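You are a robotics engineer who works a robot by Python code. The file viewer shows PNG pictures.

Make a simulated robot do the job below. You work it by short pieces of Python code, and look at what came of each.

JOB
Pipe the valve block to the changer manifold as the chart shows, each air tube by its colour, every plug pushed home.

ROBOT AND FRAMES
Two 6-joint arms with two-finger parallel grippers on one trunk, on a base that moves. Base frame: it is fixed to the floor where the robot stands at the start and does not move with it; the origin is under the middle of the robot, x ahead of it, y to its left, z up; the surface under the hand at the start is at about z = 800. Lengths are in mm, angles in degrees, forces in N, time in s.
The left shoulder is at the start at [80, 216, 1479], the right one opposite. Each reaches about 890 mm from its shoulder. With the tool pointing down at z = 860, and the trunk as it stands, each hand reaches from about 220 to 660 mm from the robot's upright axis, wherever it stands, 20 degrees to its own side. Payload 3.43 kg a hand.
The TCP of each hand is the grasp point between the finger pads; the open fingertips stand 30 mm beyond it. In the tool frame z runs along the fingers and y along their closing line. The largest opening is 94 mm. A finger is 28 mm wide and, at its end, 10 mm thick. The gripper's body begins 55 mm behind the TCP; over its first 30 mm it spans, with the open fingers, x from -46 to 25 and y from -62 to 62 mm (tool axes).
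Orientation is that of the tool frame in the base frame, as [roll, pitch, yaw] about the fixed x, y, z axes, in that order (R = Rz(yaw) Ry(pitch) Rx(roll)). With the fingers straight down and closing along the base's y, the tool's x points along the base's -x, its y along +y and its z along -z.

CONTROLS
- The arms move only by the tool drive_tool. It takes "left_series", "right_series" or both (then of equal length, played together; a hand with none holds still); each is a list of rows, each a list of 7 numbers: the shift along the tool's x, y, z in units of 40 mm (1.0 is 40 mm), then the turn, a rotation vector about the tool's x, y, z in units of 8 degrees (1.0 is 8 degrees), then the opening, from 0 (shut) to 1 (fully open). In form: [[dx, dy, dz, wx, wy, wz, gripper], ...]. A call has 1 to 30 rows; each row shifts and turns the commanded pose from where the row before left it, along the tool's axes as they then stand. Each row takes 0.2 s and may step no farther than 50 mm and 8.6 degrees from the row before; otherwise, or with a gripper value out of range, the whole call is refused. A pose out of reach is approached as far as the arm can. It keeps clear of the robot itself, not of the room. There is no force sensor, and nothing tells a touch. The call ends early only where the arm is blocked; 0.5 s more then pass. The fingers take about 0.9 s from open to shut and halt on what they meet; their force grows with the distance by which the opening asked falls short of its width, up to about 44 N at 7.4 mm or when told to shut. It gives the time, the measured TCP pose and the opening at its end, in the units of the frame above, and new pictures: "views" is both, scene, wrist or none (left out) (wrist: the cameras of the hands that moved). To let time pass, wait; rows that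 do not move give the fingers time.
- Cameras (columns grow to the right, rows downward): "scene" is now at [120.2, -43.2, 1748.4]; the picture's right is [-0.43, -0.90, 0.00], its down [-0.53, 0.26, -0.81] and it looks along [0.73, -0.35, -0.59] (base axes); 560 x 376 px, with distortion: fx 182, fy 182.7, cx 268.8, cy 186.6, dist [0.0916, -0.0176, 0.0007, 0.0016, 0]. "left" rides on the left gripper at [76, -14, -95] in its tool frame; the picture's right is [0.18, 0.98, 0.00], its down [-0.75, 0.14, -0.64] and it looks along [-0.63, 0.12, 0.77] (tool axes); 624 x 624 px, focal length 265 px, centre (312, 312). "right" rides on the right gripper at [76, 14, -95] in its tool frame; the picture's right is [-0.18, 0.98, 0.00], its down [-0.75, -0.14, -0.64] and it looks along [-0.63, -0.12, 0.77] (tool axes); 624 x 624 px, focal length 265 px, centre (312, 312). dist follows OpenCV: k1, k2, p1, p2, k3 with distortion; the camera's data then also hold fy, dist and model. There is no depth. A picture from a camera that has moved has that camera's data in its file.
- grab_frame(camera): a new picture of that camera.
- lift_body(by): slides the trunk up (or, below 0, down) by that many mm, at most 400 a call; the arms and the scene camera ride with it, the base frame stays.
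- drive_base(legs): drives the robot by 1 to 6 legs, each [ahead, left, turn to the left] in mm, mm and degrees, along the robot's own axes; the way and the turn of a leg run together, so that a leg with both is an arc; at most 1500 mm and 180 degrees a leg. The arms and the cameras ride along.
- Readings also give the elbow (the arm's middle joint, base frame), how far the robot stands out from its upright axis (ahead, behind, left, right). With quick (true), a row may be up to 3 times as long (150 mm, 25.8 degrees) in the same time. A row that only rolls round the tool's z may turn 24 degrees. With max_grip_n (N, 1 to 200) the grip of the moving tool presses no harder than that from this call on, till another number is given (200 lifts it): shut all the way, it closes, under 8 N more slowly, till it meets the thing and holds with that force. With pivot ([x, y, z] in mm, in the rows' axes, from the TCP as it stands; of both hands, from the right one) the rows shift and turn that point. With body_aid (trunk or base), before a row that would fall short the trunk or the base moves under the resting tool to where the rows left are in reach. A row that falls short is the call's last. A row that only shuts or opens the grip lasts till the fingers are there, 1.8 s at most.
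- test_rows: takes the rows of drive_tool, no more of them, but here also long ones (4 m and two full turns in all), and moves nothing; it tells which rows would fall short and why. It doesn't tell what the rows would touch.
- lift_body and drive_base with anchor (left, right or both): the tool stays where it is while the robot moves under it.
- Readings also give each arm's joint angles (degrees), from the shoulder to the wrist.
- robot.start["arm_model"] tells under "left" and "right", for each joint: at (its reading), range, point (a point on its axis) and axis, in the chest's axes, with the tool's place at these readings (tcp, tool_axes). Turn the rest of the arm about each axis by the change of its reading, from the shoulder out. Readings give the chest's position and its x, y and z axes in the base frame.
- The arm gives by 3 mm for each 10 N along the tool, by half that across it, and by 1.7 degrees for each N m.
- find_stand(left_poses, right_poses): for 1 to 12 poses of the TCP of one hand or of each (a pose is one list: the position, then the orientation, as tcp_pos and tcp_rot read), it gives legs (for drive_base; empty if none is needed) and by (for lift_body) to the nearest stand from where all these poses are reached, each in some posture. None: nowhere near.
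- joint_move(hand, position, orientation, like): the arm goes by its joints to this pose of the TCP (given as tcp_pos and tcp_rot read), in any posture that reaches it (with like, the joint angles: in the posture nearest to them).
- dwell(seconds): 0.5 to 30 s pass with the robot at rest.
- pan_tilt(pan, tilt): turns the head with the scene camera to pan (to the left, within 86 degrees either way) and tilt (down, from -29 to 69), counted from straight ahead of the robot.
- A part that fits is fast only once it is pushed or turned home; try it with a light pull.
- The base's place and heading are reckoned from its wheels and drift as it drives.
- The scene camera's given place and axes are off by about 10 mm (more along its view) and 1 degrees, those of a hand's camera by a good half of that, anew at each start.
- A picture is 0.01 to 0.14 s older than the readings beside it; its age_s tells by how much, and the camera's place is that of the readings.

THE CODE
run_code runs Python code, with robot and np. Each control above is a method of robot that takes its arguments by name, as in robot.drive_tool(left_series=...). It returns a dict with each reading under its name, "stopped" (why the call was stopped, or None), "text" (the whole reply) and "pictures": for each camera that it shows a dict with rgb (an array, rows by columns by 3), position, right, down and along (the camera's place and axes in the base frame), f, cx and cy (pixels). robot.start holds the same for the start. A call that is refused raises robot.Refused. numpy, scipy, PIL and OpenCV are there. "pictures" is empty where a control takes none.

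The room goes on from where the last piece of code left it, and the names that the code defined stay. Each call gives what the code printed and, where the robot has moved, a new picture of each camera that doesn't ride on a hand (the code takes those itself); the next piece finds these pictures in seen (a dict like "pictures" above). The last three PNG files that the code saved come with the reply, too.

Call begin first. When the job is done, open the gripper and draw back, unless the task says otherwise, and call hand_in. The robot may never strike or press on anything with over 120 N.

Request:
begin()

```text
The code runs in /workdir/runs/start0.
clock: 0.0
left_tcp_pos: [609.9, 190.1, 1089.4]
left_tcp_rot: [180.0, 0.0, -180.0]
left_finger_gap: 93.7
left_joint angles: [-2.9, 32.7, 0.0, 82.4, 0.0, -115.0, 2.9]
left_elbow: [309.2, 204.4, 1194.8]
right_tcp_pos: [460.7, -268.6, 998.3]
right_tcp_rot: [180.0, 0.1, 179.9]
right_finger_gap: 94.1
right_joint angles: [8.1, 6.0, 0.0, 105.6, 0.0, -111.6, -8.1]
right_elbow: [155.1, -227.6, 1123.0]
trunk travel left (down, up): [-811.0, 29.0]
robot x, y, heading: [-0.9, 2.6, 0.1]
stands out: [656.0, 332.0, 304.0, 331.0]
chest position: [-0.3, 0.1, 1479.7]
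chest axes: [[1.0, 0.0, -0.0003], [0.0, 1.0, 0.0], [0.0003, 0.0, 1.0]]
head pan, tilt: [-25.7, 36.1]
at 0 s; pictures: scene
```

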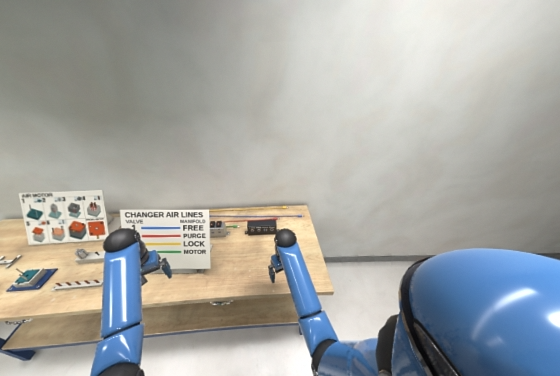

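```python
from PIL import Image
import cv2, json
print(robot.start.keys())
print(robot.start['arm_model'])
def save(p,name,scale=1,crop=None):
    im=Image.fromarray(np.asarray(p['rgb']).astype(np.uint8))
    if crop: im=im.crop(crop)
    if scale!=1: im=im.resize((int(im.width*scale),int(im.height*scale)),Image.LANCZOS)
    im.save(name)
L=robot.grab_frame(camera='left'); R=robot.grab_frame(camera='right')
print(L.keys())
print({k:v for k,v in L['pictures']['left'].items() if k!='rgb'})
print({k:v for k,v in robot.start['pictures']['scene'].items() if k!='rgb'})
save(robot.start['pictures']['scene'],'s.png',4,(0,170,340,340))
save(L['pictures']['left'],'l.png',1.5)
save(R['pictures']['right'],'r.png',1.5)
```

```text
dict_keys(['stopped', 'text', 'clock', 'left_tcp_pos', 'left_tcp_rot', 'left_finger_gap', 'left_joint angles', 'left_elbow', 'right_tcp_pos', 'right_tcp_rot', 'right_finger_gap', 'right_joint angles', 'right_elbow', 'trunk travel left (down, up)', 'robot x, y, heading', 'stands out', 'chest position', 'chest axes', 'head pan, tilt', 'pictures', 'arm_model'])
{'left': {'at': [-2.92, 32.65, 0.0, 82.38, 0.0, -115.03, 2.92], 'range': [[-107.0, 107.0], [-66.0, 124.0], [0.0, 0.0], [2.0, 147.0], [-164.0, 164.0], [-115.0, 115.0], [-172.0, 172.0]], 'point': [[79.6, 215.7, 102.1], [79.6, 215.7, 0.2], [138.2, 212.7, -91.3], [306.1, 204.1, -284.9], [413.7, 198.6, -275.4], [609.1, 188.6, -184.0], [609.1, 188.6, -254.0]], 'axis': [[-0.0003, 0.0, 1.0], [-0.051, -0.9987, 0.0], [0.0, 0.0, 0.0], [-0.051, -0.9987, 0.0], [-0.9048, 0.0462, -0.4234], [-0.051, -0.9987, 0.0], [-0.0002, 0.0, 1.0]], 'slides': [False, False, False, False, False, False, False], 'tcp': [609.1, 188.6, -389.0], 'tool_axes': [[-1.0, 0.0, -0.0002], [0.0, 1.0, 0.0], [0.0002, 0.0, -1.0]]}, 'right': {'at': [8.06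, 5.95, 0.0, 105.62, 0.0, -111.57, -8.07], 'range': [[-107.0, 107.0], [-66.0, 124.0], [0.0, 0.0], [2.0, 147.0], [-164.0, 164.0], [-115.0, 115.0], [-172.0, 172.0]], 'point': [[79.6, -215.6, 102.1], [79.6, -215.6, 0.2], [90.8, -217.2, -107.9], [153.4, -226.1, -356.4], [260.4, -241.2, -353.4], [459.2, -269.4, -274.0], [459.2, -269.4, -344.0]], 'axis': [[0.0003, 0.0, -1.0], [-0.1403, -0.9901, 0.0], [0.0, 0.0, 0.0], [-0.1403, -0.9901, 0.0], [0.9207, -0.1304, 0.3679], [-0.1403, -0.9901, 0.0], [0.0003, -0.0001, -1.0]], 'slides': [False, False, False, False, False, False, False], 'tcp': [459.3, -269.4, -479.0], 'tool_axes': [[-1.0, 0.0, -0.0003], [0.0, 1.0, -0.0001], [0.0003, -0.0001, -1.0]]}}
dict_keys(['stopped', 'text', 'taken', 'pictures'])
{'position': array([ 533.8,  174.3, 1184. ]), 'right': array([-0.184 ,  0.9829, -0.001 ]), 'down': array([0.7538, 0.1417, 0.6417]), 'along': array([ 0.6309,  0.1173, -0.767 ]), 'f': 264.8, 'cx': 312.0, 'cy': 312.0, 'age_s': 0.098}
{'position': array([ 120.2,  -43.2, 1748.4]), 'right': array([-4.337e-01, -9.010e-01,  1.000e-04]), 'down': array([-0.5317,  0.2559, -0.8073]), 'along': array([ 0.7274, -0.3502, -0.5901]), 'f': 182.0, 'cx': 268.8, 'cy': 186.6, 'fy': 182.7, 'dist': array([ 0.0916, -0.0176,  0.0007,  0.0016,  0.    ]), 'model': 'radial', 'age_s': 0.089}
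at 0 s; pictures: s.png, l.png, r.png
```

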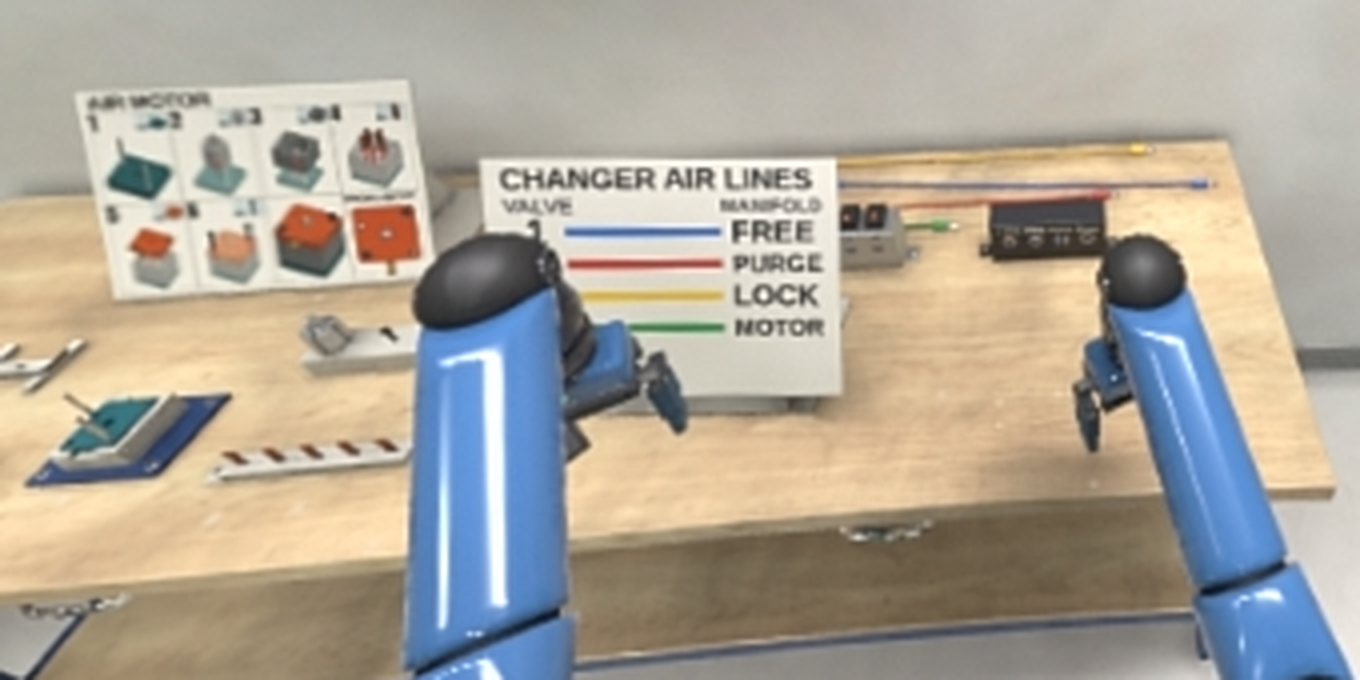

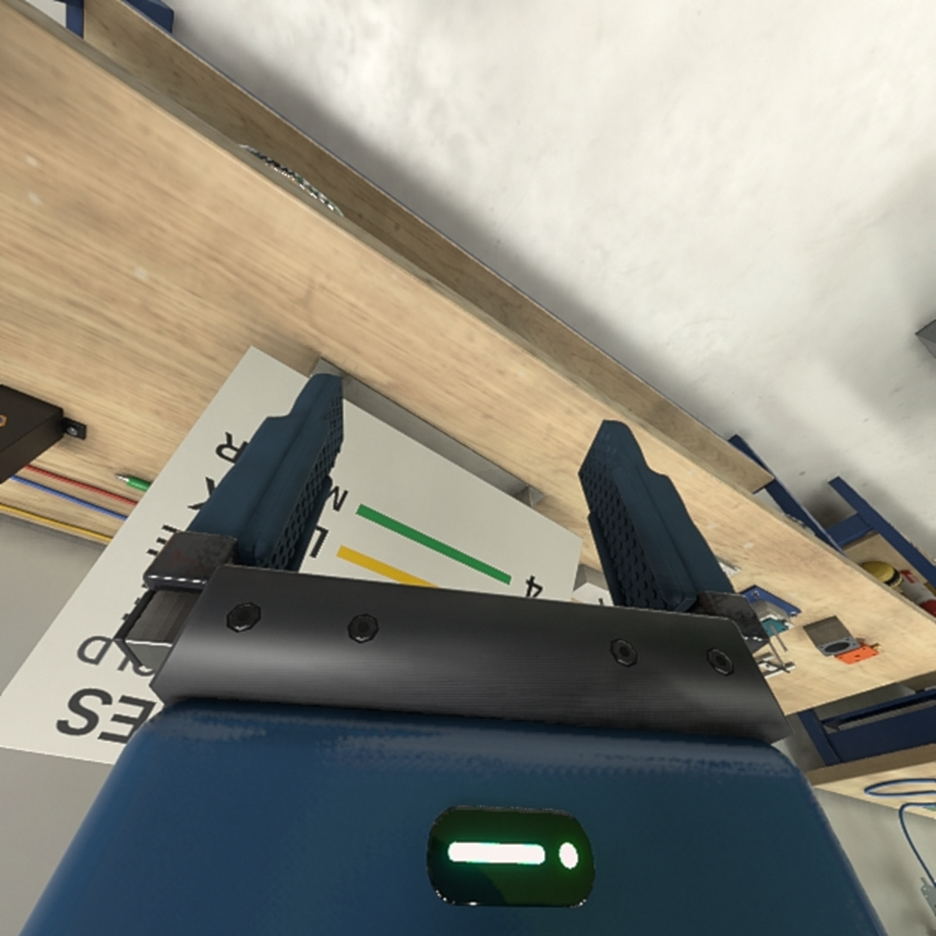

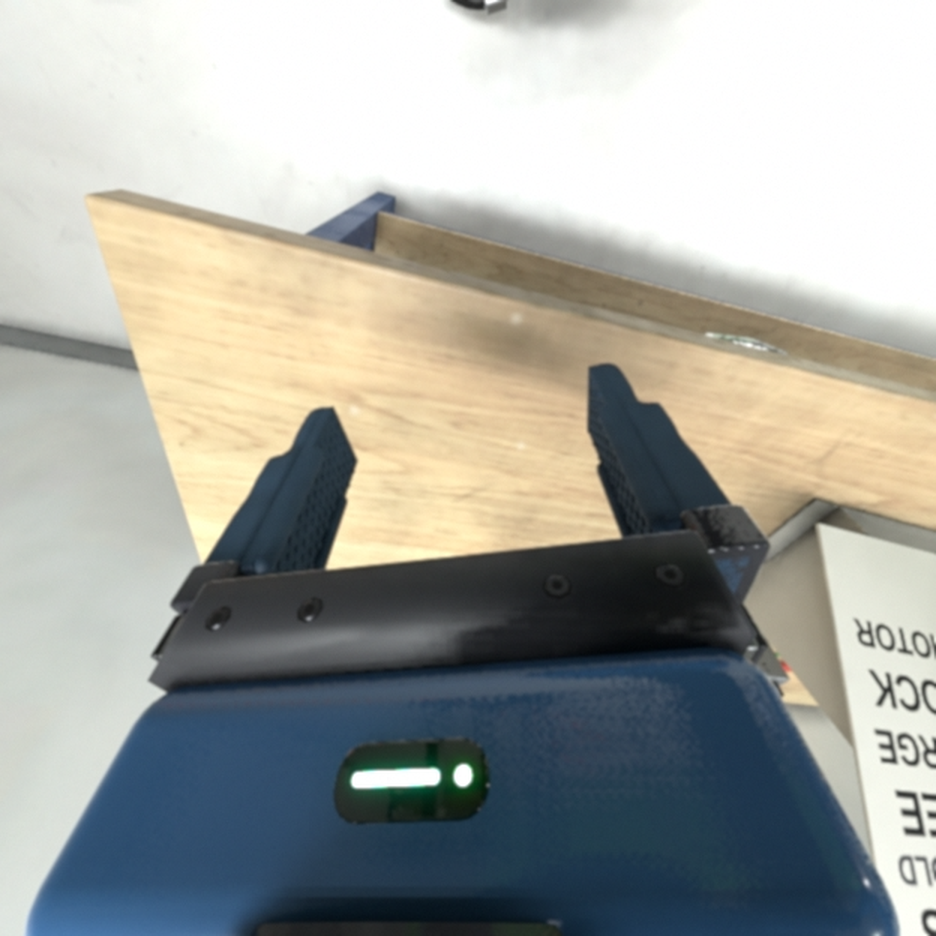

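```python
from scipy.spatial.transform import Rotation as Rot
def ray(p,u,v):
    if 'dist' in p:
        K=np.array([[p['f'],0,p['cx']],[0,p.get('fy',p['f']),p['cy']],[0,0,1.]])
        xy=cv2.undistortPointsIter(np.array([[[u,v]]],float),K,np.array(p['dist'],float),None,None,(3,100,1e-9))[0,0]
    else:
        xy=np.array([(u-p['cx'])/p['f'],(v-p['cy'])/p['f']])
    d=xy[0]*np.array(p['right'])+xy[1]*np.array(p['down'])+np.array(p['along'])
    return np.array(p['position'],float),d/np.linalg.norm(d)
def onz(p,u,v,z=800):
    o,d=ray(p,u,v); return o+d*(z-o[2])/d[2]
def proj(p,X):
    X=np.asarray(X,float)-np.array(p['position'])
    x=X@np.array(p['right']);y=X@np.array(p['down']);z=X@np.array(p['along'])
    x=x/z;y=y/z
    if 'dist' in p:
        k1,k2,p1,p2,k3=p['dist']; r2=x*x+y*y; k=1+k1*r2+k2*r2*r2+k3*r2**3
        x,y=x*k+2*p1*x*y+p2*(r2+2*x*x), y*k+p1*(r2+2*y*y)+2*p2*x*y
    return np.array([p['cx']+p['f']*x,p['cy']+p.get('fy',p['f'])*y]).T
def tri(obs):
    A=np.zeros((3,3));b=np.zeros(3)
    rs=[ray(*o) for o in obs]
    for o,d in rs:
        M=np.eye(3)-np.outer(d,d);A+=M;b+=M@o
    X=np.linalg.solve(A,b)
    return X,[round(float(np.linalg.norm(np.cross(X-o,d))),2) for o,d in rs]
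np.set_printoptions(precision=1,suppress=True)
S=robot.start['pictures']['scene']
for n,(u,v) in dict(front_right=(1333,488),back_right=(1228,141),front_left=(0,594),back_left=(0,203),chart_br=(818,415),chart_bl=(600,412),man_fl=(992,258),man_fr=(1108,256),valve_fr=(905,266),yel=(1150,150),blue=(1212,184),red=(1115,196),green=(955,226)).items():
    print(n,onz(S,u/4,170+v/4))
```

```text
front_right [ 379.7 -513.3  800. ]
back_right [ 943.  -766.1  800. ]
front_left [938.5 821.  800. ]
back_left [1713.  1132.7  800. ]
chart_br [739.8  34.  800. ]
chart_bl [873.6 282.6 800. ]
man_fl [ 876.7 -258.   800. ]
man_fr [ 798.8 -428.8  800. ]
valve_fr [ 923.1 -128.3  800. ]
yel [ 985.4 -617.8  800. ]
blue [ 860.6 -672.9  800. ]
red [ 909.5 -501.4  800. ]
green [ 967.  -225.1  800. ]
at 0 s; pictures: none, as the robot has not moved
```

```python
st={k:v for k,v in robot.start.items()}
def upd(r):
    for k,v in r.items():
        if k not in('pictures',): st[k]=v
    if r.get('stopped'): print('STOPPED:',r['stopped'])
    return r
def RM(rpy): return Rot.from_euler('xyz',rpy,degrees=True).as_matrix()
def RPY(M): return Rot.from_matrix(M).as_euler('xyz',degrees=True)
def pose(h): return np.array(st[h+'_tcp_pos'],float),RM(st[h+'_tcp_rot'])
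grip={'left':1.0,'right':1.0}
def rows_to(p0,R0,p1,R1,g,step=40,astep=7.5,n=None):
    rv=Rot.from_matrix(R0.T@R1).as_rotvec()
    if n is None: n=int(max(1,np.ceil(np.linalg.norm(p1-p0)/step),np.ceil(np.degrees(np.linalg.norm(rv))/astep)))
    rows=[];Rc=R0.copy();dR=Rot.from_rotvec(rv/n).as_matrix()
    for i in range(n):
        d=Rc.T@((p1-p0)/n)
        rows.append([*map(float,d/40),*map(float,np.degrees(rv/n)/8),float(g)])
        Rc=Rc@dR
    return rows
def show(h):
    print(h,'pos',np.array(st[h+'_tcp_pos']),'rot',np.array(st[h+'_tcp_rot']),'gap',st[h+'_finger_gap'],'q',st[h+'_joint angles'],'t',st['clock'])
def move(h,p=None,Rm=None,g=None,step=40,astep=7.5,quiet=False,**kw):
    p0,R0=pose(h)
    p=p0 if p is None else np.array(p,float); Rm=R0 if Rm is None else Rm
    if g is not None: grip[h]=g
    rows=rows_to(p0,R0,p,Rm,grip[h],step,astep)
    for i in range(0,len(rows),30):
        r=upd(robot.drive_tool(**{h+'_series':rows[i:i+30]},views='none',**kw))
        if r.get('stopped'): break
    if not quiet: show(h)
    return r
def cam(c):
    return robot.grab_frame(camera=c)['pictures'][c]
r=move('left',[400,330,1020])
print(r['text'])
S1=cam('scene'); save(S1,'s.png',5,(80,180,340,300))
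```

```text
left pos [ 600.9  195.8 1085. ] rot [ 180.    0. -180.] gap 93.7 q [-2.2, 30.9, 0.0, 84.4, 0.0, -115.3, 2.2] t 0.6
clock: 0.6
left_tcp_pos: [600.9, 195.8, 1085.0]
left_tcp_rot: [180.0, 0.0, -180.0]
left_finger_gap: 93.7
left_joint angles: [-2.2, 30.9, 0.0, 84.4, 0.0, -115.3, 2.2]
left_elbow: [298.7, 205.6, 1186.7]
left hand out of reach, approached as far as the arm can: row 1 (row 1: joint 5 at its end (1 is at the shoulder); short by 26.0 mm and 0.0 degrees)
right_tcp_pos: [460.6, -268.4, 998.2]
right_tcp_rot: [180.0, 0.1, 179.9]
right_finger_gap: 94.1
right_joint angles: [8.1, 6.0, 0.0, 105.5, 0.0, -111.5, -8.1]
right_elbow: [155.1, -227.6, 1123.0]
left joints allow a turn about the tool's z of: [170.0, -170.0]
trunk travel left (down, up): [-811.0, 29.0]
robot x, y, heading: [-0.9, 2.6, 0.1]
stands out: [647.0, 332.0, 304.0, 331.0]
chest position: [-0.8, 0.5, 1479.7]
chest axes: [[1.0, 0.0, 0.0001], [0.0, 1.0, -0.0003], [-0.0001, 0.0003, 1.0]]
head pan, tilt: [-25.7, 36.1]
at 1 s; pictures: scene, s.png
```

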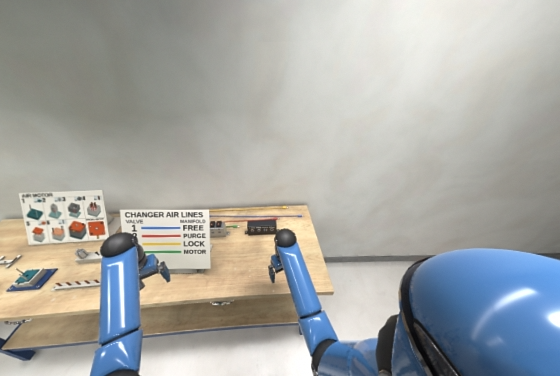

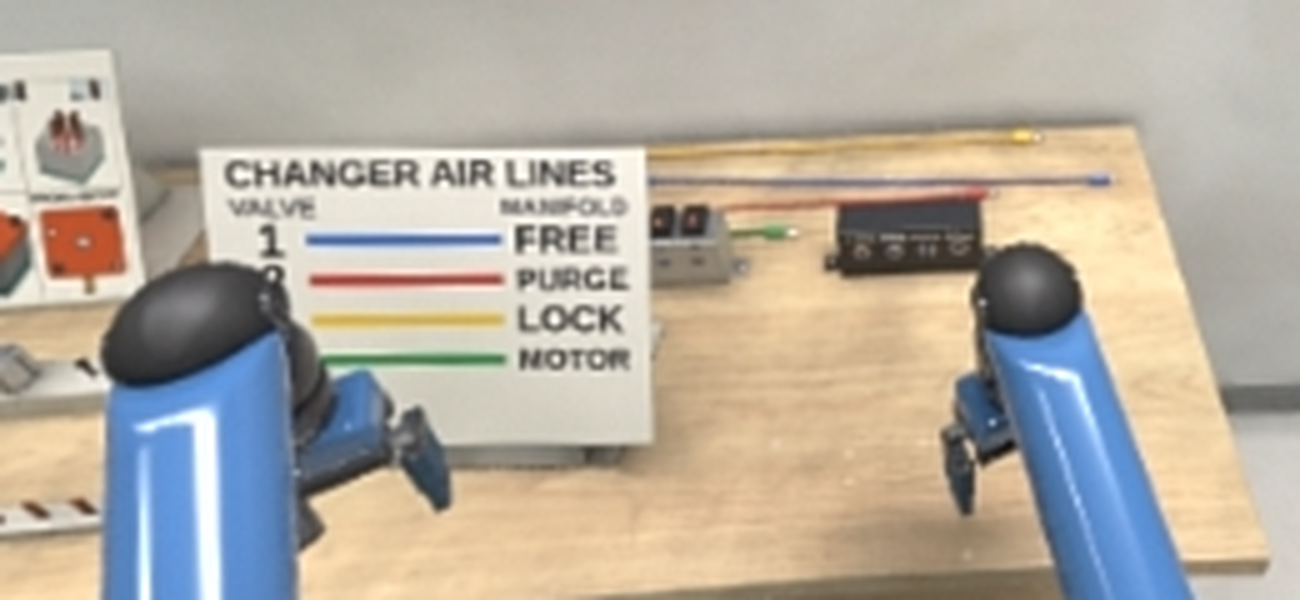

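```python
from scipy.optimize import least_squares
AM=robot.start['arm_model']
def fk_chest(h,q,allpts=False):
    m=AM[h];Rr=np.eye(3);t=np.zeros(3);pts=[]
    for i in range(7):
        ax=np.array(m['axis'][i],float);pt=np.array(m['point'][i],float)
        pts.append(Rr@pt+t)
        if np.linalg.norm(ax)<.5: continue
        Ri=Rot.from_rotvec(ax/np.linalg.norm(ax)*np.radians(q[i]-m['at'][i])).as_matrix()
        t=t+Rr@(pt-Ri@pt);Rr=Rr@Ri
    p=Rr@np.array(m['tcp'])+t;Rt=Rr@np.array(m['tool_axes']).T
    return (p,Rt,np.array(pts)) if allpts else (p,Rt)
def chest(): return np.array(st['chest position'],float),np.array(st['chest axes'],float).T
def fk(h,q,ch=None):
    c,C=ch or chest();p,Rt,pts=fk_chest(h,q,True);return C@p+c,C@Rt,pts@C.T+c
def ik(h,p,Rm,q0=None,ch=None):
    q0=np.array(st[h+'_joint angles'] if q0 is None else q0,float);idx=[0,1,3,4,5,6]
    rg=np.array(AM[h]['range'])[idx]
    def f(x):
        q=np.zeros(7);q[idx]=x;pp,RR,_=fk(h,q,ch)
        return np.r_[pp-p,200*Rot.from_matrix(RR.T@Rm).as_rotvec()]
    s=least_squares(f,np.clip(q0[idx],rg[:,0]+.01,rg[:,1]-.01),bounds=(rg[:,0],rg[:,1]),max_nfev=60)
    q=np.zeros(7);q[idx]=s.x;return q,float(np.linalg.norm(s.fun))
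def Rz(a): return Rot.from_euler('z',a,degrees=True).as_matrix()
def Ry(a): return Rot.from_euler('y',a,degrees=True).as_matrix()
def Rx(a): return Rot.from_euler('x',a,degrees=True).as_matrix()
RD=np.diag([-1.,1,-1])
def ori(yaw,tilt,roll=0): return Rz(yaw)@Ry(-tilt)@RD@Rz(roll)
print(fk('left',st['left_joint angles'])[:2])
print(ik('left',[420,400,1050],ori(20,25)))
r=move('left',[560,230,1085],ori(0,15))
r=move('left',[420,400,1050],ori(20,25))
S1=cam('scene'); save(S1,'s.png',5,(80,180,340,300))
```

```text
(array([ 599.4,  196. , 1085.3]), array([[-1.,  0.,  0.],
       [-0.,  1., -0.],
       [-0., -0., -1.]]))
(array([ 30.7,  -4.9,   0. , 123.7,   4.5, -94.1,  -9.4]), 1.8931438381967068e-13)
left pos [ 559.1  231.7 1085. ] rot [-179.9   15.1 -180. ] gap 93.7 q [2.1, 16.7, 0.0, 105.9, 0.7, -107.6, -1.9] t 1.5
left pos [ 419.2  396.8 1050.4] rot [ 179.8   25.2 -160.1] gap 93.7 q [30.5, -5.3, 0.0, 124.3, 4.4, -94.2, -9.3] t 3.3
at 3 s; pictures: scene, s.png
```

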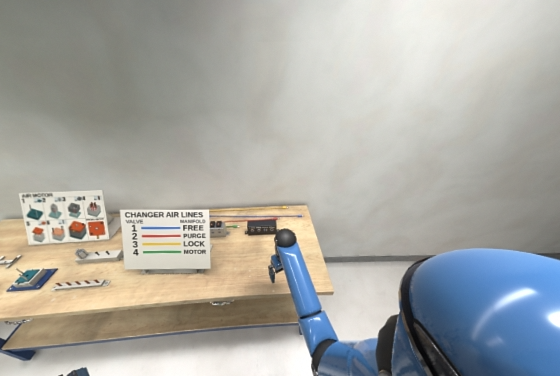

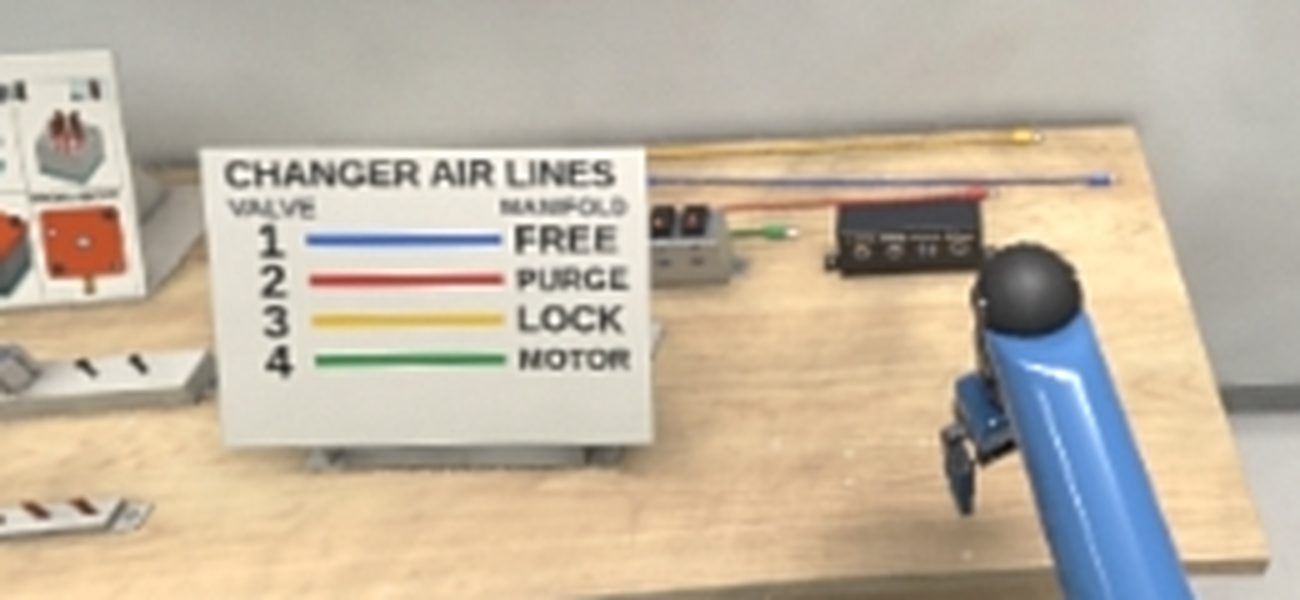

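```python
r=move('right',[430,-300,1060],ori(-10,25))
r=upd(robot.drive_base(legs=[[0,0,-23.5],[120,-120,0]]))
print(r['text'])
r=upd(robot.pan_tilt(pan=0,tilt=50))
S2=r['pictures']['scene']; save(S2,'s.png',2.5)
```

```text
right pos [ 429.1 -301.9 1060. ] rot [179.7  24.9 169.9] gap 94.1 q [15.0, -8.6, 0.0, 129.5, 2.4, -96.0, -4.1] t 4.6
clock: 7.9
left_tcp_pos: [606.3, 35.0, 1051.5]
left_tcp_rot: [179.8, 25.2, 175.9]
left_finger_gap: 93.7
left_joint angles: [30.6, -5.2, 0.0, 124.3, 4.5, -94.2, -9.3]
left_elbow: [227.7, 4.4, 1119.1]
right_tcp_pos: [331.7, -609.4, 1059.8]
right_tcp_rot: [179.8, 24.7, 146.0]
right_finger_gap: 94.1
right_joint angles: [14.9, -8.6, 0.0, 129.4, 2.2, -96.1, -4.1]
right_elbow: [31.7, -375.2, 1114.0]
trunk travel left (down, up): [-811.0, 29.0]
robot x, y, heading: [61.2, -158.0, -23.8]
stands out: [465.0, 408.0, 460.0, 365.0]
chest position: [61.4, -161.6, 1479.4]
chest axes: [[0.9144, -0.4048, -0.0015], [0.4048, 0.9144, 0.0013], [0.0008, -0.0018, 1.0]]
head pan, tilt: [-25.7, 36.2]
at 9 s; pictures: scene, s.png
```

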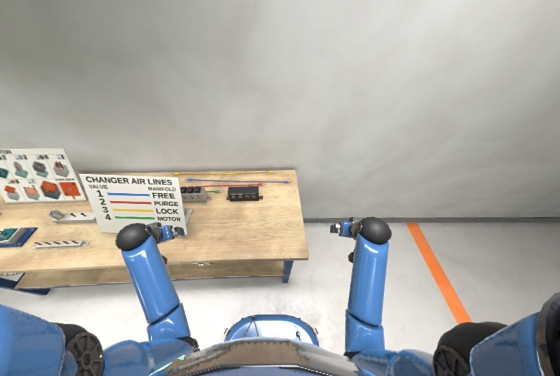

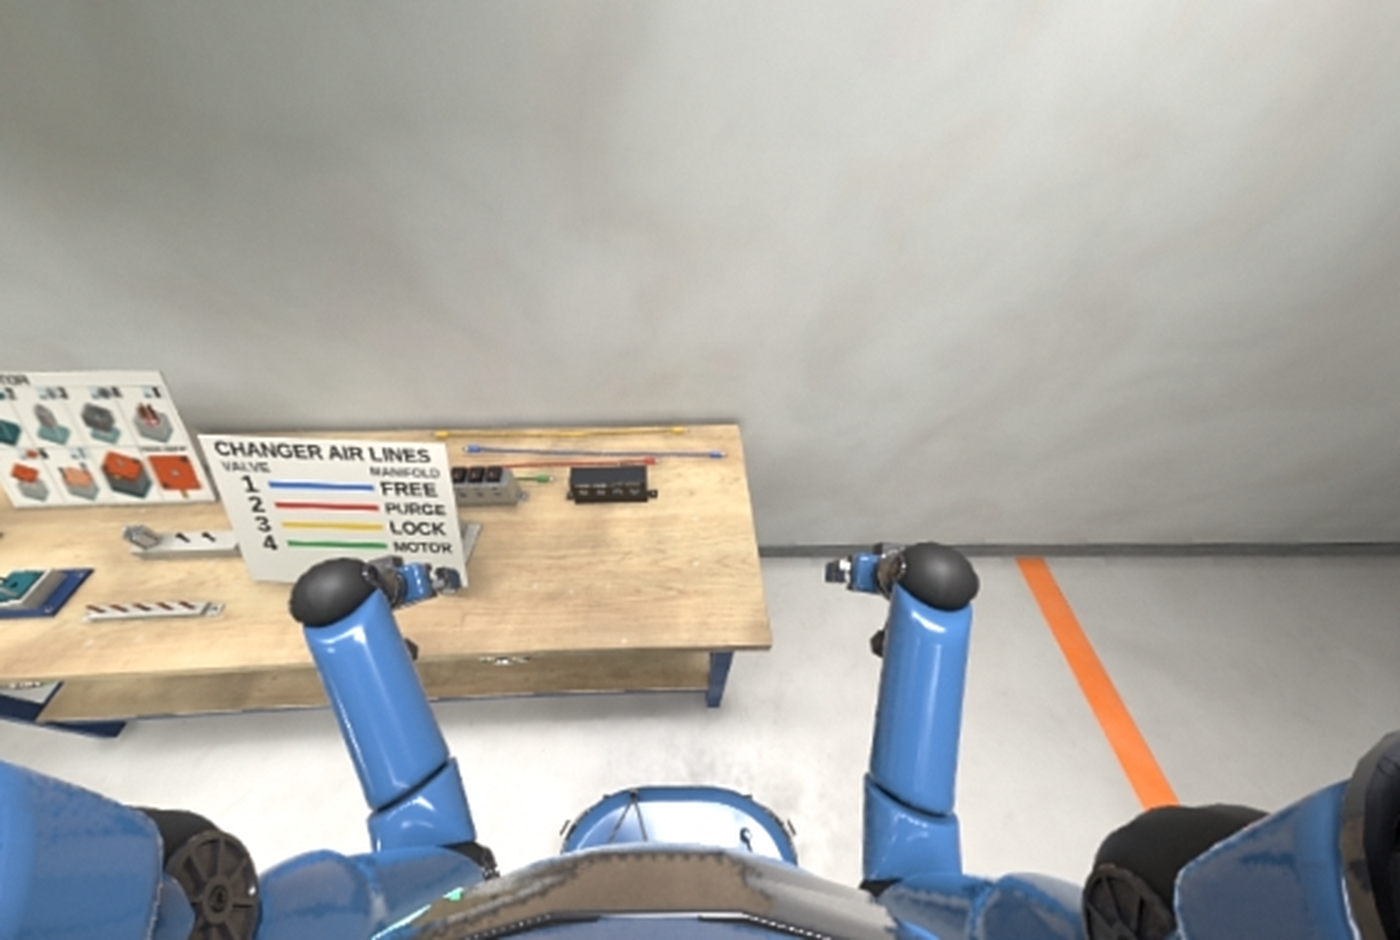

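```python
def a1(u,v): return (S1,80+u/5,180+v/5)
def a2(u,v): return (S2,u/2.5,v/2.5)
TH=-23.5
def B(X): return Rz(-TH)@np.asarray(X,float)
def W(X): return Rz(TH)@np.asarray(X,float)
for n,(p,q) in dict(ctl=((200,149),(198,434)),ctr=((645,148),(446,444)),cbl=((223,444),(254,580)),cbr=((653,442),(467,587)),fr=((1268,559),(771,645)),br=((1133,125),(738,425)),blue=((1100,180),(717,455)),yel=((1022,136),(677,430)),green=((775,232),(543,479))).items():
    X,e=tri([a1(*p),a2(*q)]);print(n,B(X),e, B(onz(*a2(*q))))
print(B(onz(*a2(0,679))),B(onz(*a2(400,660))),B(onz(*a2(715,706),z=0)),B(onz(*a2(900,557),z=0)))
print('base front',B(onz(*a2(680,786),z=300)),B(onz(*a2(680,786),z=150)), 'robot',B([*st['robot x, y, heading'][:2],0]))
save(S2,'s.png',8,(160,160,310,230))
```

```text
ctl [ 830.9  699.3 1115.2] [1.2, 1.2] [1136.  1121.3  800. ]
ctr [ 802.5  276.6 1120.3] [2.42, 2.42] [1097.9  484.7  800. ]
cbl [691.9 712.5 843.2] [2.67, 2.67] [711.6 750.4 800. ]
cbr [645.6 276.8 876.6] [0.87, 0.87] [681.7 312.2 800. ]
fr [ 550.7 -319.   807. ] [0.05, 0.05] [ 553.1 -320.5  800. ]
br [1128.6 -311.   838.8] [1.33, 1.33] [1166.  -319.7  800. ]
blue [1039.  -248.4  817.4] [1.77, 1.77] [1052.3 -251.6  800. ]
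yel [1103.8 -143.2  845.6] [0.74, 0.74] [1147.8 -144.6  800. ]
green [965.7 200.9 812.3] [1.57, 1.57] [973.8 204.3 800. ]
[ 534.  1069.8  800. ] [538.3 393.4 800. ] [ 630.3 -270.7    0. ] [ 1187.9 -1077.1     0. ]
base front [ 387.2 -143.2  300. ] [ 403.1 -145.4  150. ] robot [ 118.9 -120.3    0. ]
at 9 s; pictures: s.png
```

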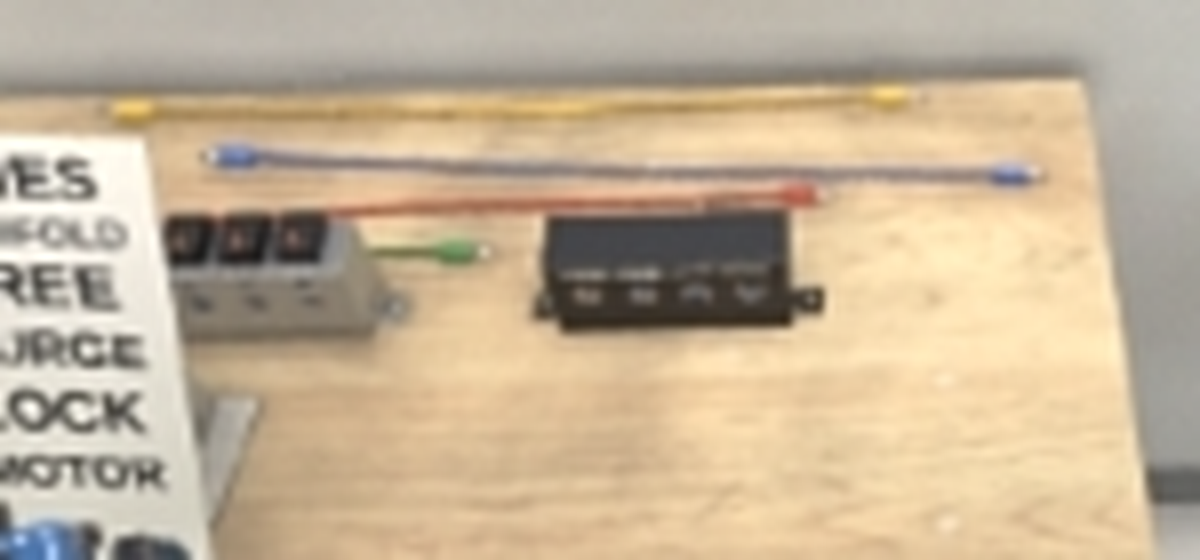

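```python
def oriB(yaw,tilt,roll=0): return ori(TH+yaw,tilt,roll)
def showB(h):
    p,Rm=pose(h);Rb=Rz(-TH)@Rm
    print(h,'B',B(p),'x',np.round(Rb[:,0],3).tolist(),'z',np.round(Rb[:,2],3).tolist(),'gap',st[h+'_finger_gap'],'q',st[h+'_joint angles'],'t',st['clock'])
def mv(h,pb=None,Rm=None,**kw):
    r=move(h,None if pb is None else W(pb),Rm,quiet=True,**kw)
    for l in r['text'].split('\n'):
        if 'reach' in l or 'block' in l or 'short' in l: print('!!',l)
    showB(h);return r
print(ik('left',W([340,400,1050]),oriB(60,25)))
mv('left',[340,400,1050],oriB(60,25))
r=upd(robot.drive_base(legs=[[110,0,0]]))
print(B([*st['robot x, y, heading'][:2],0]),st['robot x, y, heading'])
print(ik('right',W([720,-100,1060]),oriB(35,45)))
```

```text
(array([ 67.6, -13.3,   0. , 131.3,   3.1, -93.2,  -6.4]), 3.4991201443465476e-13)
!! left hand out of reach, approached as far as the arm can: row 4 (row 4: the arm would meet the robot's body; short by 13.0 mm and 2.0 degrees)
left B [ 417.2  351.8 1048.9] x [-0.649, -0.633, -0.421] z [0.301, 0.294, -0.907] gap 93.7 q [52.3, -13.1, 0.0, 131.4, 3.3, -93.5, -6.7] t 10.6
[ 233.9 -122.4    0. ] [165.7, -205.5, -23.9]
(array([-28.3,  -1.8,   0. , 114.4,   5.5, -68.1,  -7.1]), 2.386009374983334e-13)
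at 12 s; pictures: scene
```

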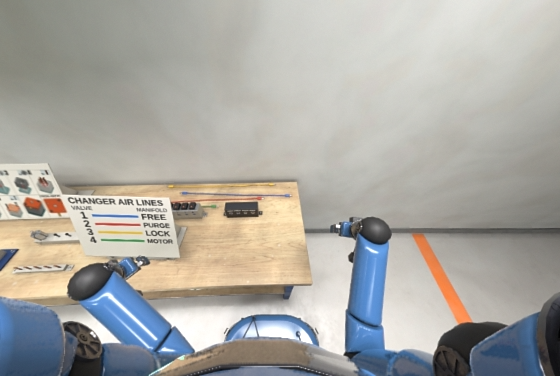

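```python
mv('right',[720,-100,1040],oriB(35,45))
P1=cam('right');save(P1,'r.png',2,(0,0,624,420))
mv('right',[760,-100,1000],oriB(25,65))
P2=cam('right');save(P2,'r2.png',2,(0,0,624,420))
```

```text
right B [ 721.2  -99.3 1037. ] x [-0.579, -0.41, -0.705] z [0.579, 0.401, -0.71] gap 94.1 q [-28.7, -2.5, 0.0, 111.3, 5.1, -64.3, -7.2] t 14.6
right B [ 760.8  -99.6 1000.3] x [-0.383, -0.174, -0.907] z [0.821, 0.386, -0.421] gap 94.1 q [-29.9, -4.8, 0.0, 96.5, -8.9, -27.0, 10.1] t 16.0
at 16 s; pictures: scene, r.png, r2.png
```

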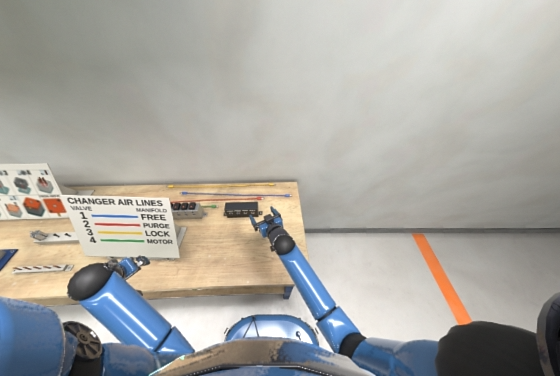

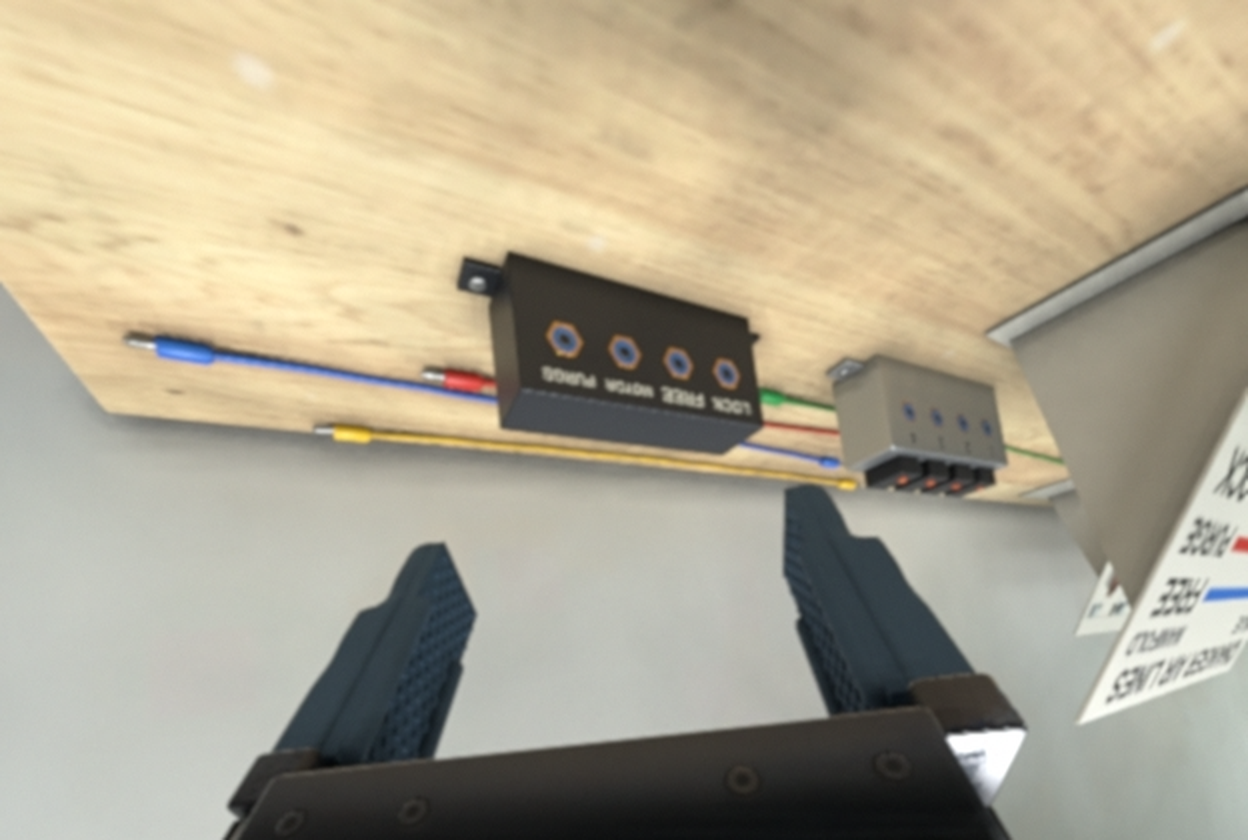

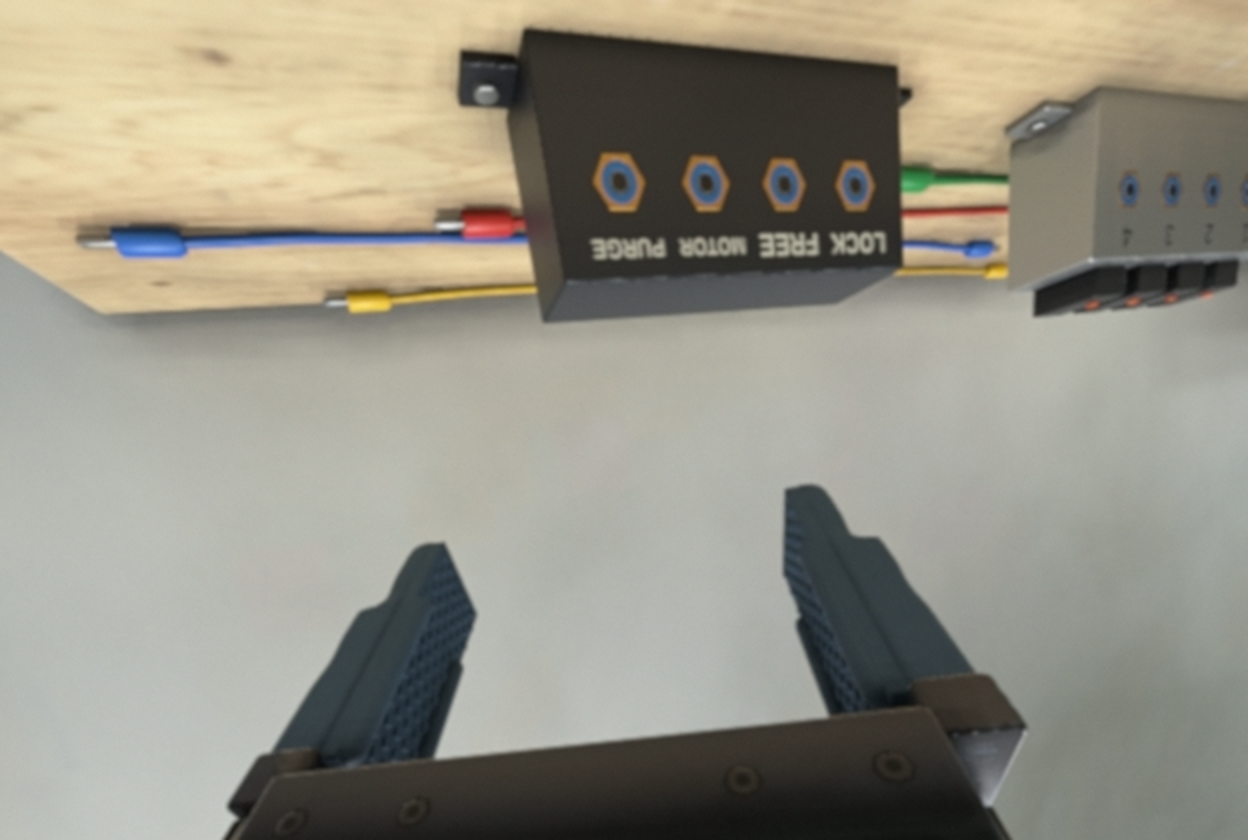

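```python
def t2(a,b,s=2): 
    X,e=tri([(P1,a[0]/s,a[1]/s),(P2,b[0]/s,b[1]/s)]);return B(X),e
for n,(a,b) in dict(purge=((564,339),(619,182)),motor=((625,351),(706,183)),free=((678,363),(784,184)),lock=((726,374),(855,186)),v4=((909,412),(1130,189)),v3=((937,418),(1173,189)),v2=((963,423),(1213,190)),mbr=((509,252),(526,30)),mbl=((747,319),(896,66)),mtr=((520,389),(566,280)),mtl=((763,424),(902,266)),vbr=((876,355),(1100,88)),blue=((127,339),(80,240)),red=((424,375),(438,222)),yel=((315,430),(327,302)),corner=((108,413),(100,313))).items():
    print(n,*t2(a,b))
for n,a in dict(stand=(987,334),stand2=(1247,184),vbl=(992,386)).items():
    print(n,B(onz(P1,a[0]/2,a[1]/2)))
S3=seen['scene'];save(S3,'s.png',6,(60,170,320,290))
```

```text
purge [863.3 -37.5 860.1] [0.69, 0.69]
motor [861.3  -0.5 861.4] [0.32, 0.32]
free [862.8  38.  861. ] [0.38, 0.38]
lock [863.2  76.2 861.5] [0.41, 0.41]
v4 [862.6 267.  863. ] [0.23, 0.23]
v3 [863.5 307.3 862.6] [0.3, 0.3]
v2 [861.4 341.7 864.2] [0.18, 0.18]
mbr [865.3 -63.2 813.2] [0.76, 0.76]
mbl [866.  105.6 814. ] [0.36, 0.36]
mtr [870.3 -63.6 889.9] [1.04, 1.04]
mtl [859.2  97.7 895.7] [0.2, 0.2]
vbr [861.4 235.8 819.1] [0.48, 0.48]
blue [1005.  -259.3  812.2] [0.98, 0.98]
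red [996.7 -90.7 811.4] [1.12, 1.12]
yel [1100.7 -165.1  811.7] [1.32, 1.32]
corner [1122.5 -302.7  802.9] [0.54, 0.54]
stand [830.1 342.7 800. ]
stand2 [682.4 347.4 800. ]
vbl [882.3 451.2 800. ]
at 16 s; pictures: s.png
```

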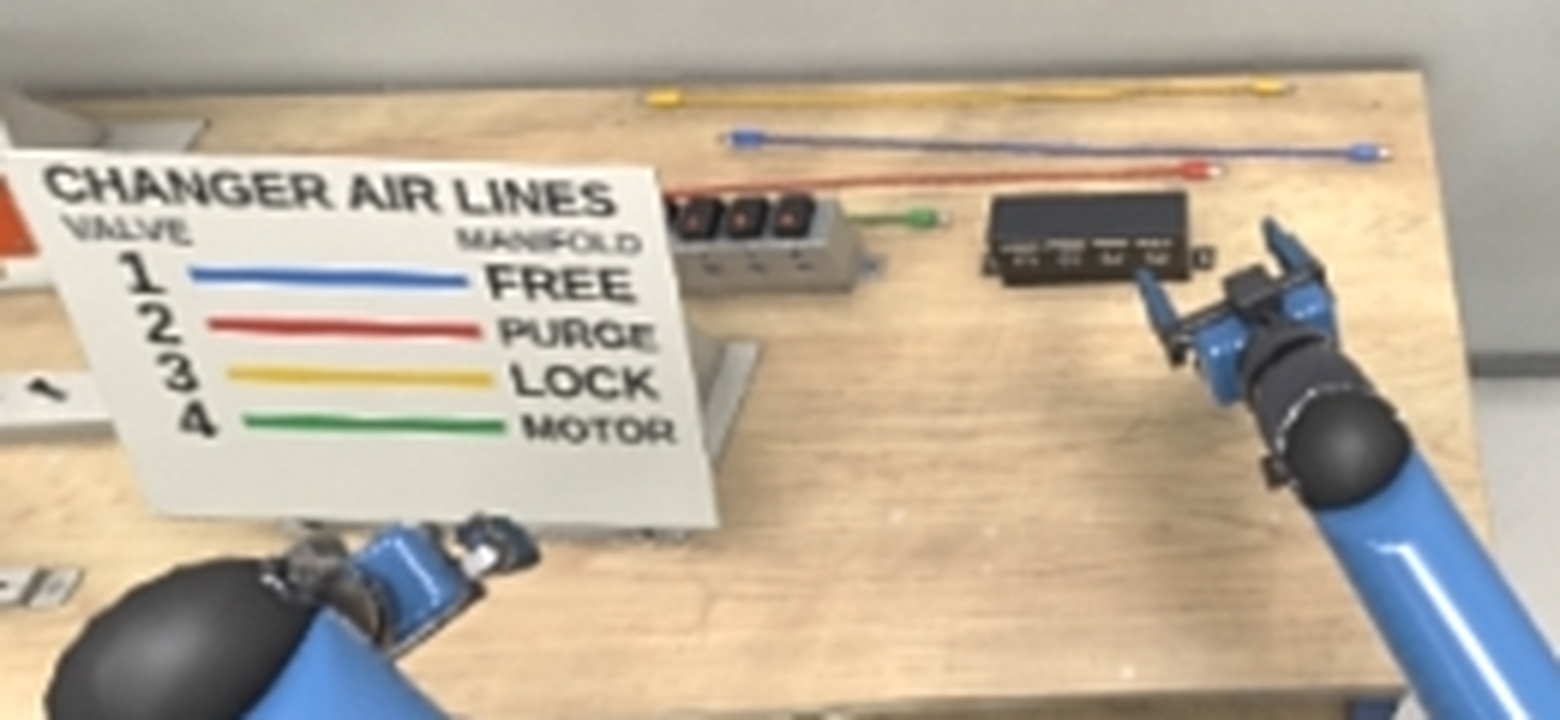

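```python
pics={}
def snap(name,h='right',scale=2,crop=(0,0,624,420),fn=None):
    p=cam(h);p=dict(p);p['tcp']=pose(h);p['hand']=h;p['base']=list(st['robot x, y, heading']);pics[name]=p
    save(p,fn or name+'.png',scale,crop);return p
for pb,o in [([800,50,1010],oriB(75,55)),([850,120,1060],oriB(85,35))]:
    print(ik('right',W(pb),o))
mv('right',[800,50,1010],oriB(75,55));snap('a')
mv('right',[850,120,1060],oriB(85,35));snap('b')
```

```text
(array([-27.3,  24.6,   0. ,  65.2,  46.9, -56.7, -62.9]), 2.864016625506876e-13)
(array([-33.2,  56.7,   0. ,  24.8,  30.9, -62. , -62.2]), 5.252899225178857e-13)
right B [ 800.6   49.4 1010.5] x [-0.152, -0.557, -0.816] z [0.214, 0.788, -0.578] gap 94.1 q [-27.2, 24.6, 0.0, 65.6, 46.4, -56.9, -62.3] t 17.9
right B [ 851.5  118.4 1059.6] x [-0.071, -0.816, -0.574] z [0.048, 0.572, -0.819] gap 94.1 q [-33.0, 56.2, 0.0, 25.8, 31.0, -62.6, -62.1] t 19.3
at 19 s; pictures: scene, a.png, b.png
```

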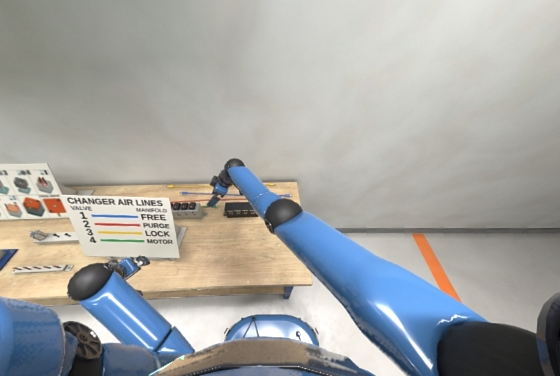

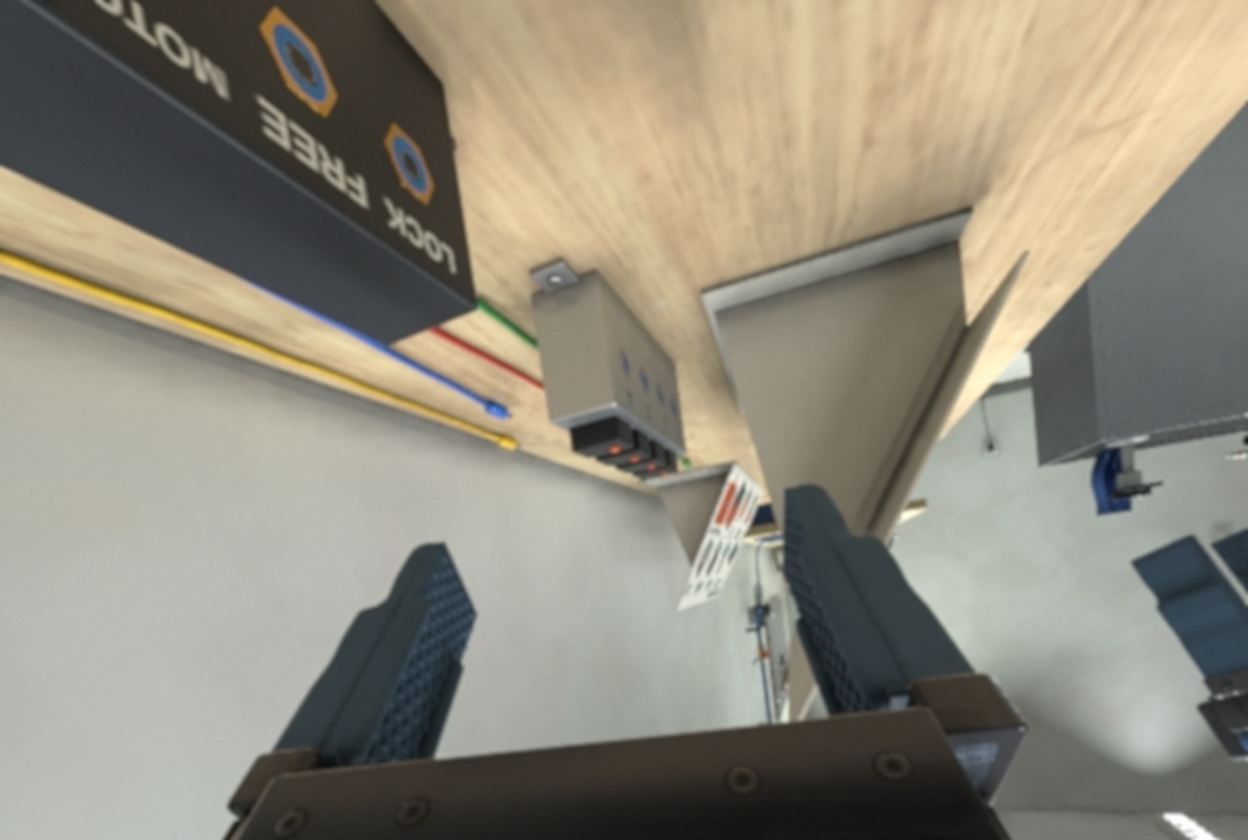

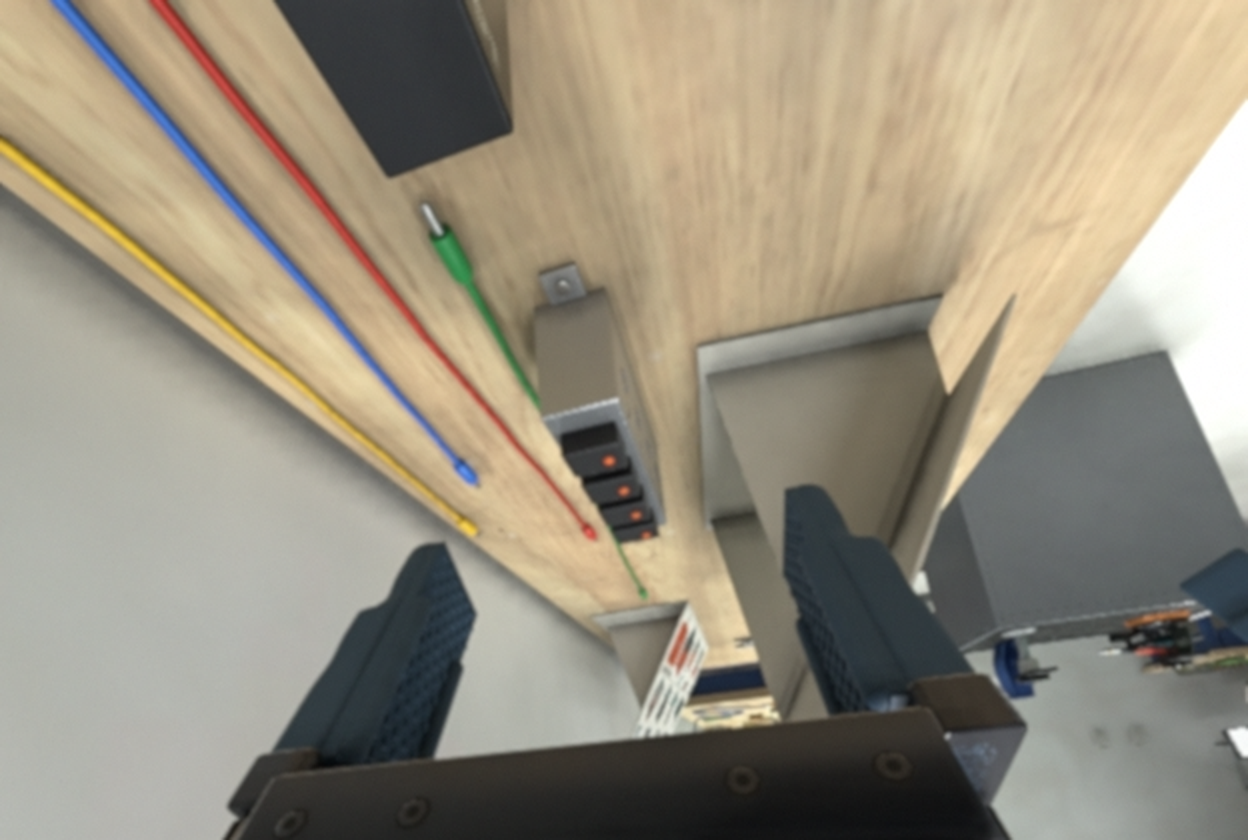

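```python
def T(*obs,s=2):
    X,e=tri([(pics[n],u/s,v/s) for n,u,v in obs]);return B(X),e
pics['p1']=P1;pics['p2']=P2
print('plate back right',T(('p1',987,334),('a',702,292),('b',698,347)))
print('plate front right',T(('a',971,209),('b',942,295)))
print('cheek back bottom',T(('p1',1010,343),('a',715,311),('b',708,376)))
print('cheek front bottom',T(('a',959,239),('b',927,329)))
print('chart br',T(('a',1028,251),('b',1015,294)))
print('valve top fr',T(('p1',892,452),('p2',1096,258),('a',616,405),('b',619,399)))
print('valve bot fr',T(('p1',876,355),('p2',1100,88),('a',596,270),('b',604,289)))
print('valve top fl',T(('p1',1006,462),('a',683,453),('b',664,522)))
print('screw',T(('p1',846,371),('p2',1040,124),('a',556,279),('b',563,285)))
print('man top fl',T(('p1',763,424),('p2',902,266),('a',476,306),('b',512,131)))
print('man top bl',T(('p1',722,452),('p2',838,302),('a',387,344),('b',389,177)))
for n,(u,v) in dict(green0=(425,205),green_body0=(438,231),green_body1=(466,282),blue1=(476,484),yel1=(478,534),red1=(596,540),green1=(645,598),plate_bl=(707,525)).items():
    print(n,B(onz(pics['b'],u/2,v/2,812)))
```

```text
plate back right (array([818.5, 320.6, 812.4]), [2.06, 2.17, 1.29])
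plate front right (array([655. , 337.6, 810.9]), [1.08, 1.08])
cheek back bottom (array([814.9, 346.1, 816.8]), [1.9, 2.14, 1.58])
cheek front bottom (array([656.8, 364.7, 813.1]), [1.63, 1.63])
chart br (array([644.6, 290.1, 863.1]), [1.46, 1.46])
valve top fr (array([867.2, 247.9, 895.5]), [3.51, 1.23, 2.54, 1.45])
valve bot fr (array([869.1, 252.4, 812.3]), [3.37, 1.17, 2.83, 2.44])
valve top fl (array([869.9, 421. , 891.3]), [1.26, 1.37, 0.58])
screw (array([890.3, 239.1, 816.3]), [2.74, 1.4, 2.74, 1.83])
man top fl (array([870.9, 115.3, 889.9]), [4.97, 3.13, 3.25, 4.47])
man top bl (array([915.9, 115. , 890.1]), [5.58, 2.94, 3.34, 4.38])
green0 [940.7 180.4 812. ]
green_body0 [942.  193.9 812. ]
green_body1 [943.6 224.9 812. ]
blue1 [1045.1  420.7  812. ]
yel1 [1095.8  517.5  812. ]
red1 [976.7 596.7 812. ]
green1 [967.9 861.4 812. ]
plate_bl [839.2 618.7 812. ]
at 19 s; pictures: none, as the robot has not moved
```

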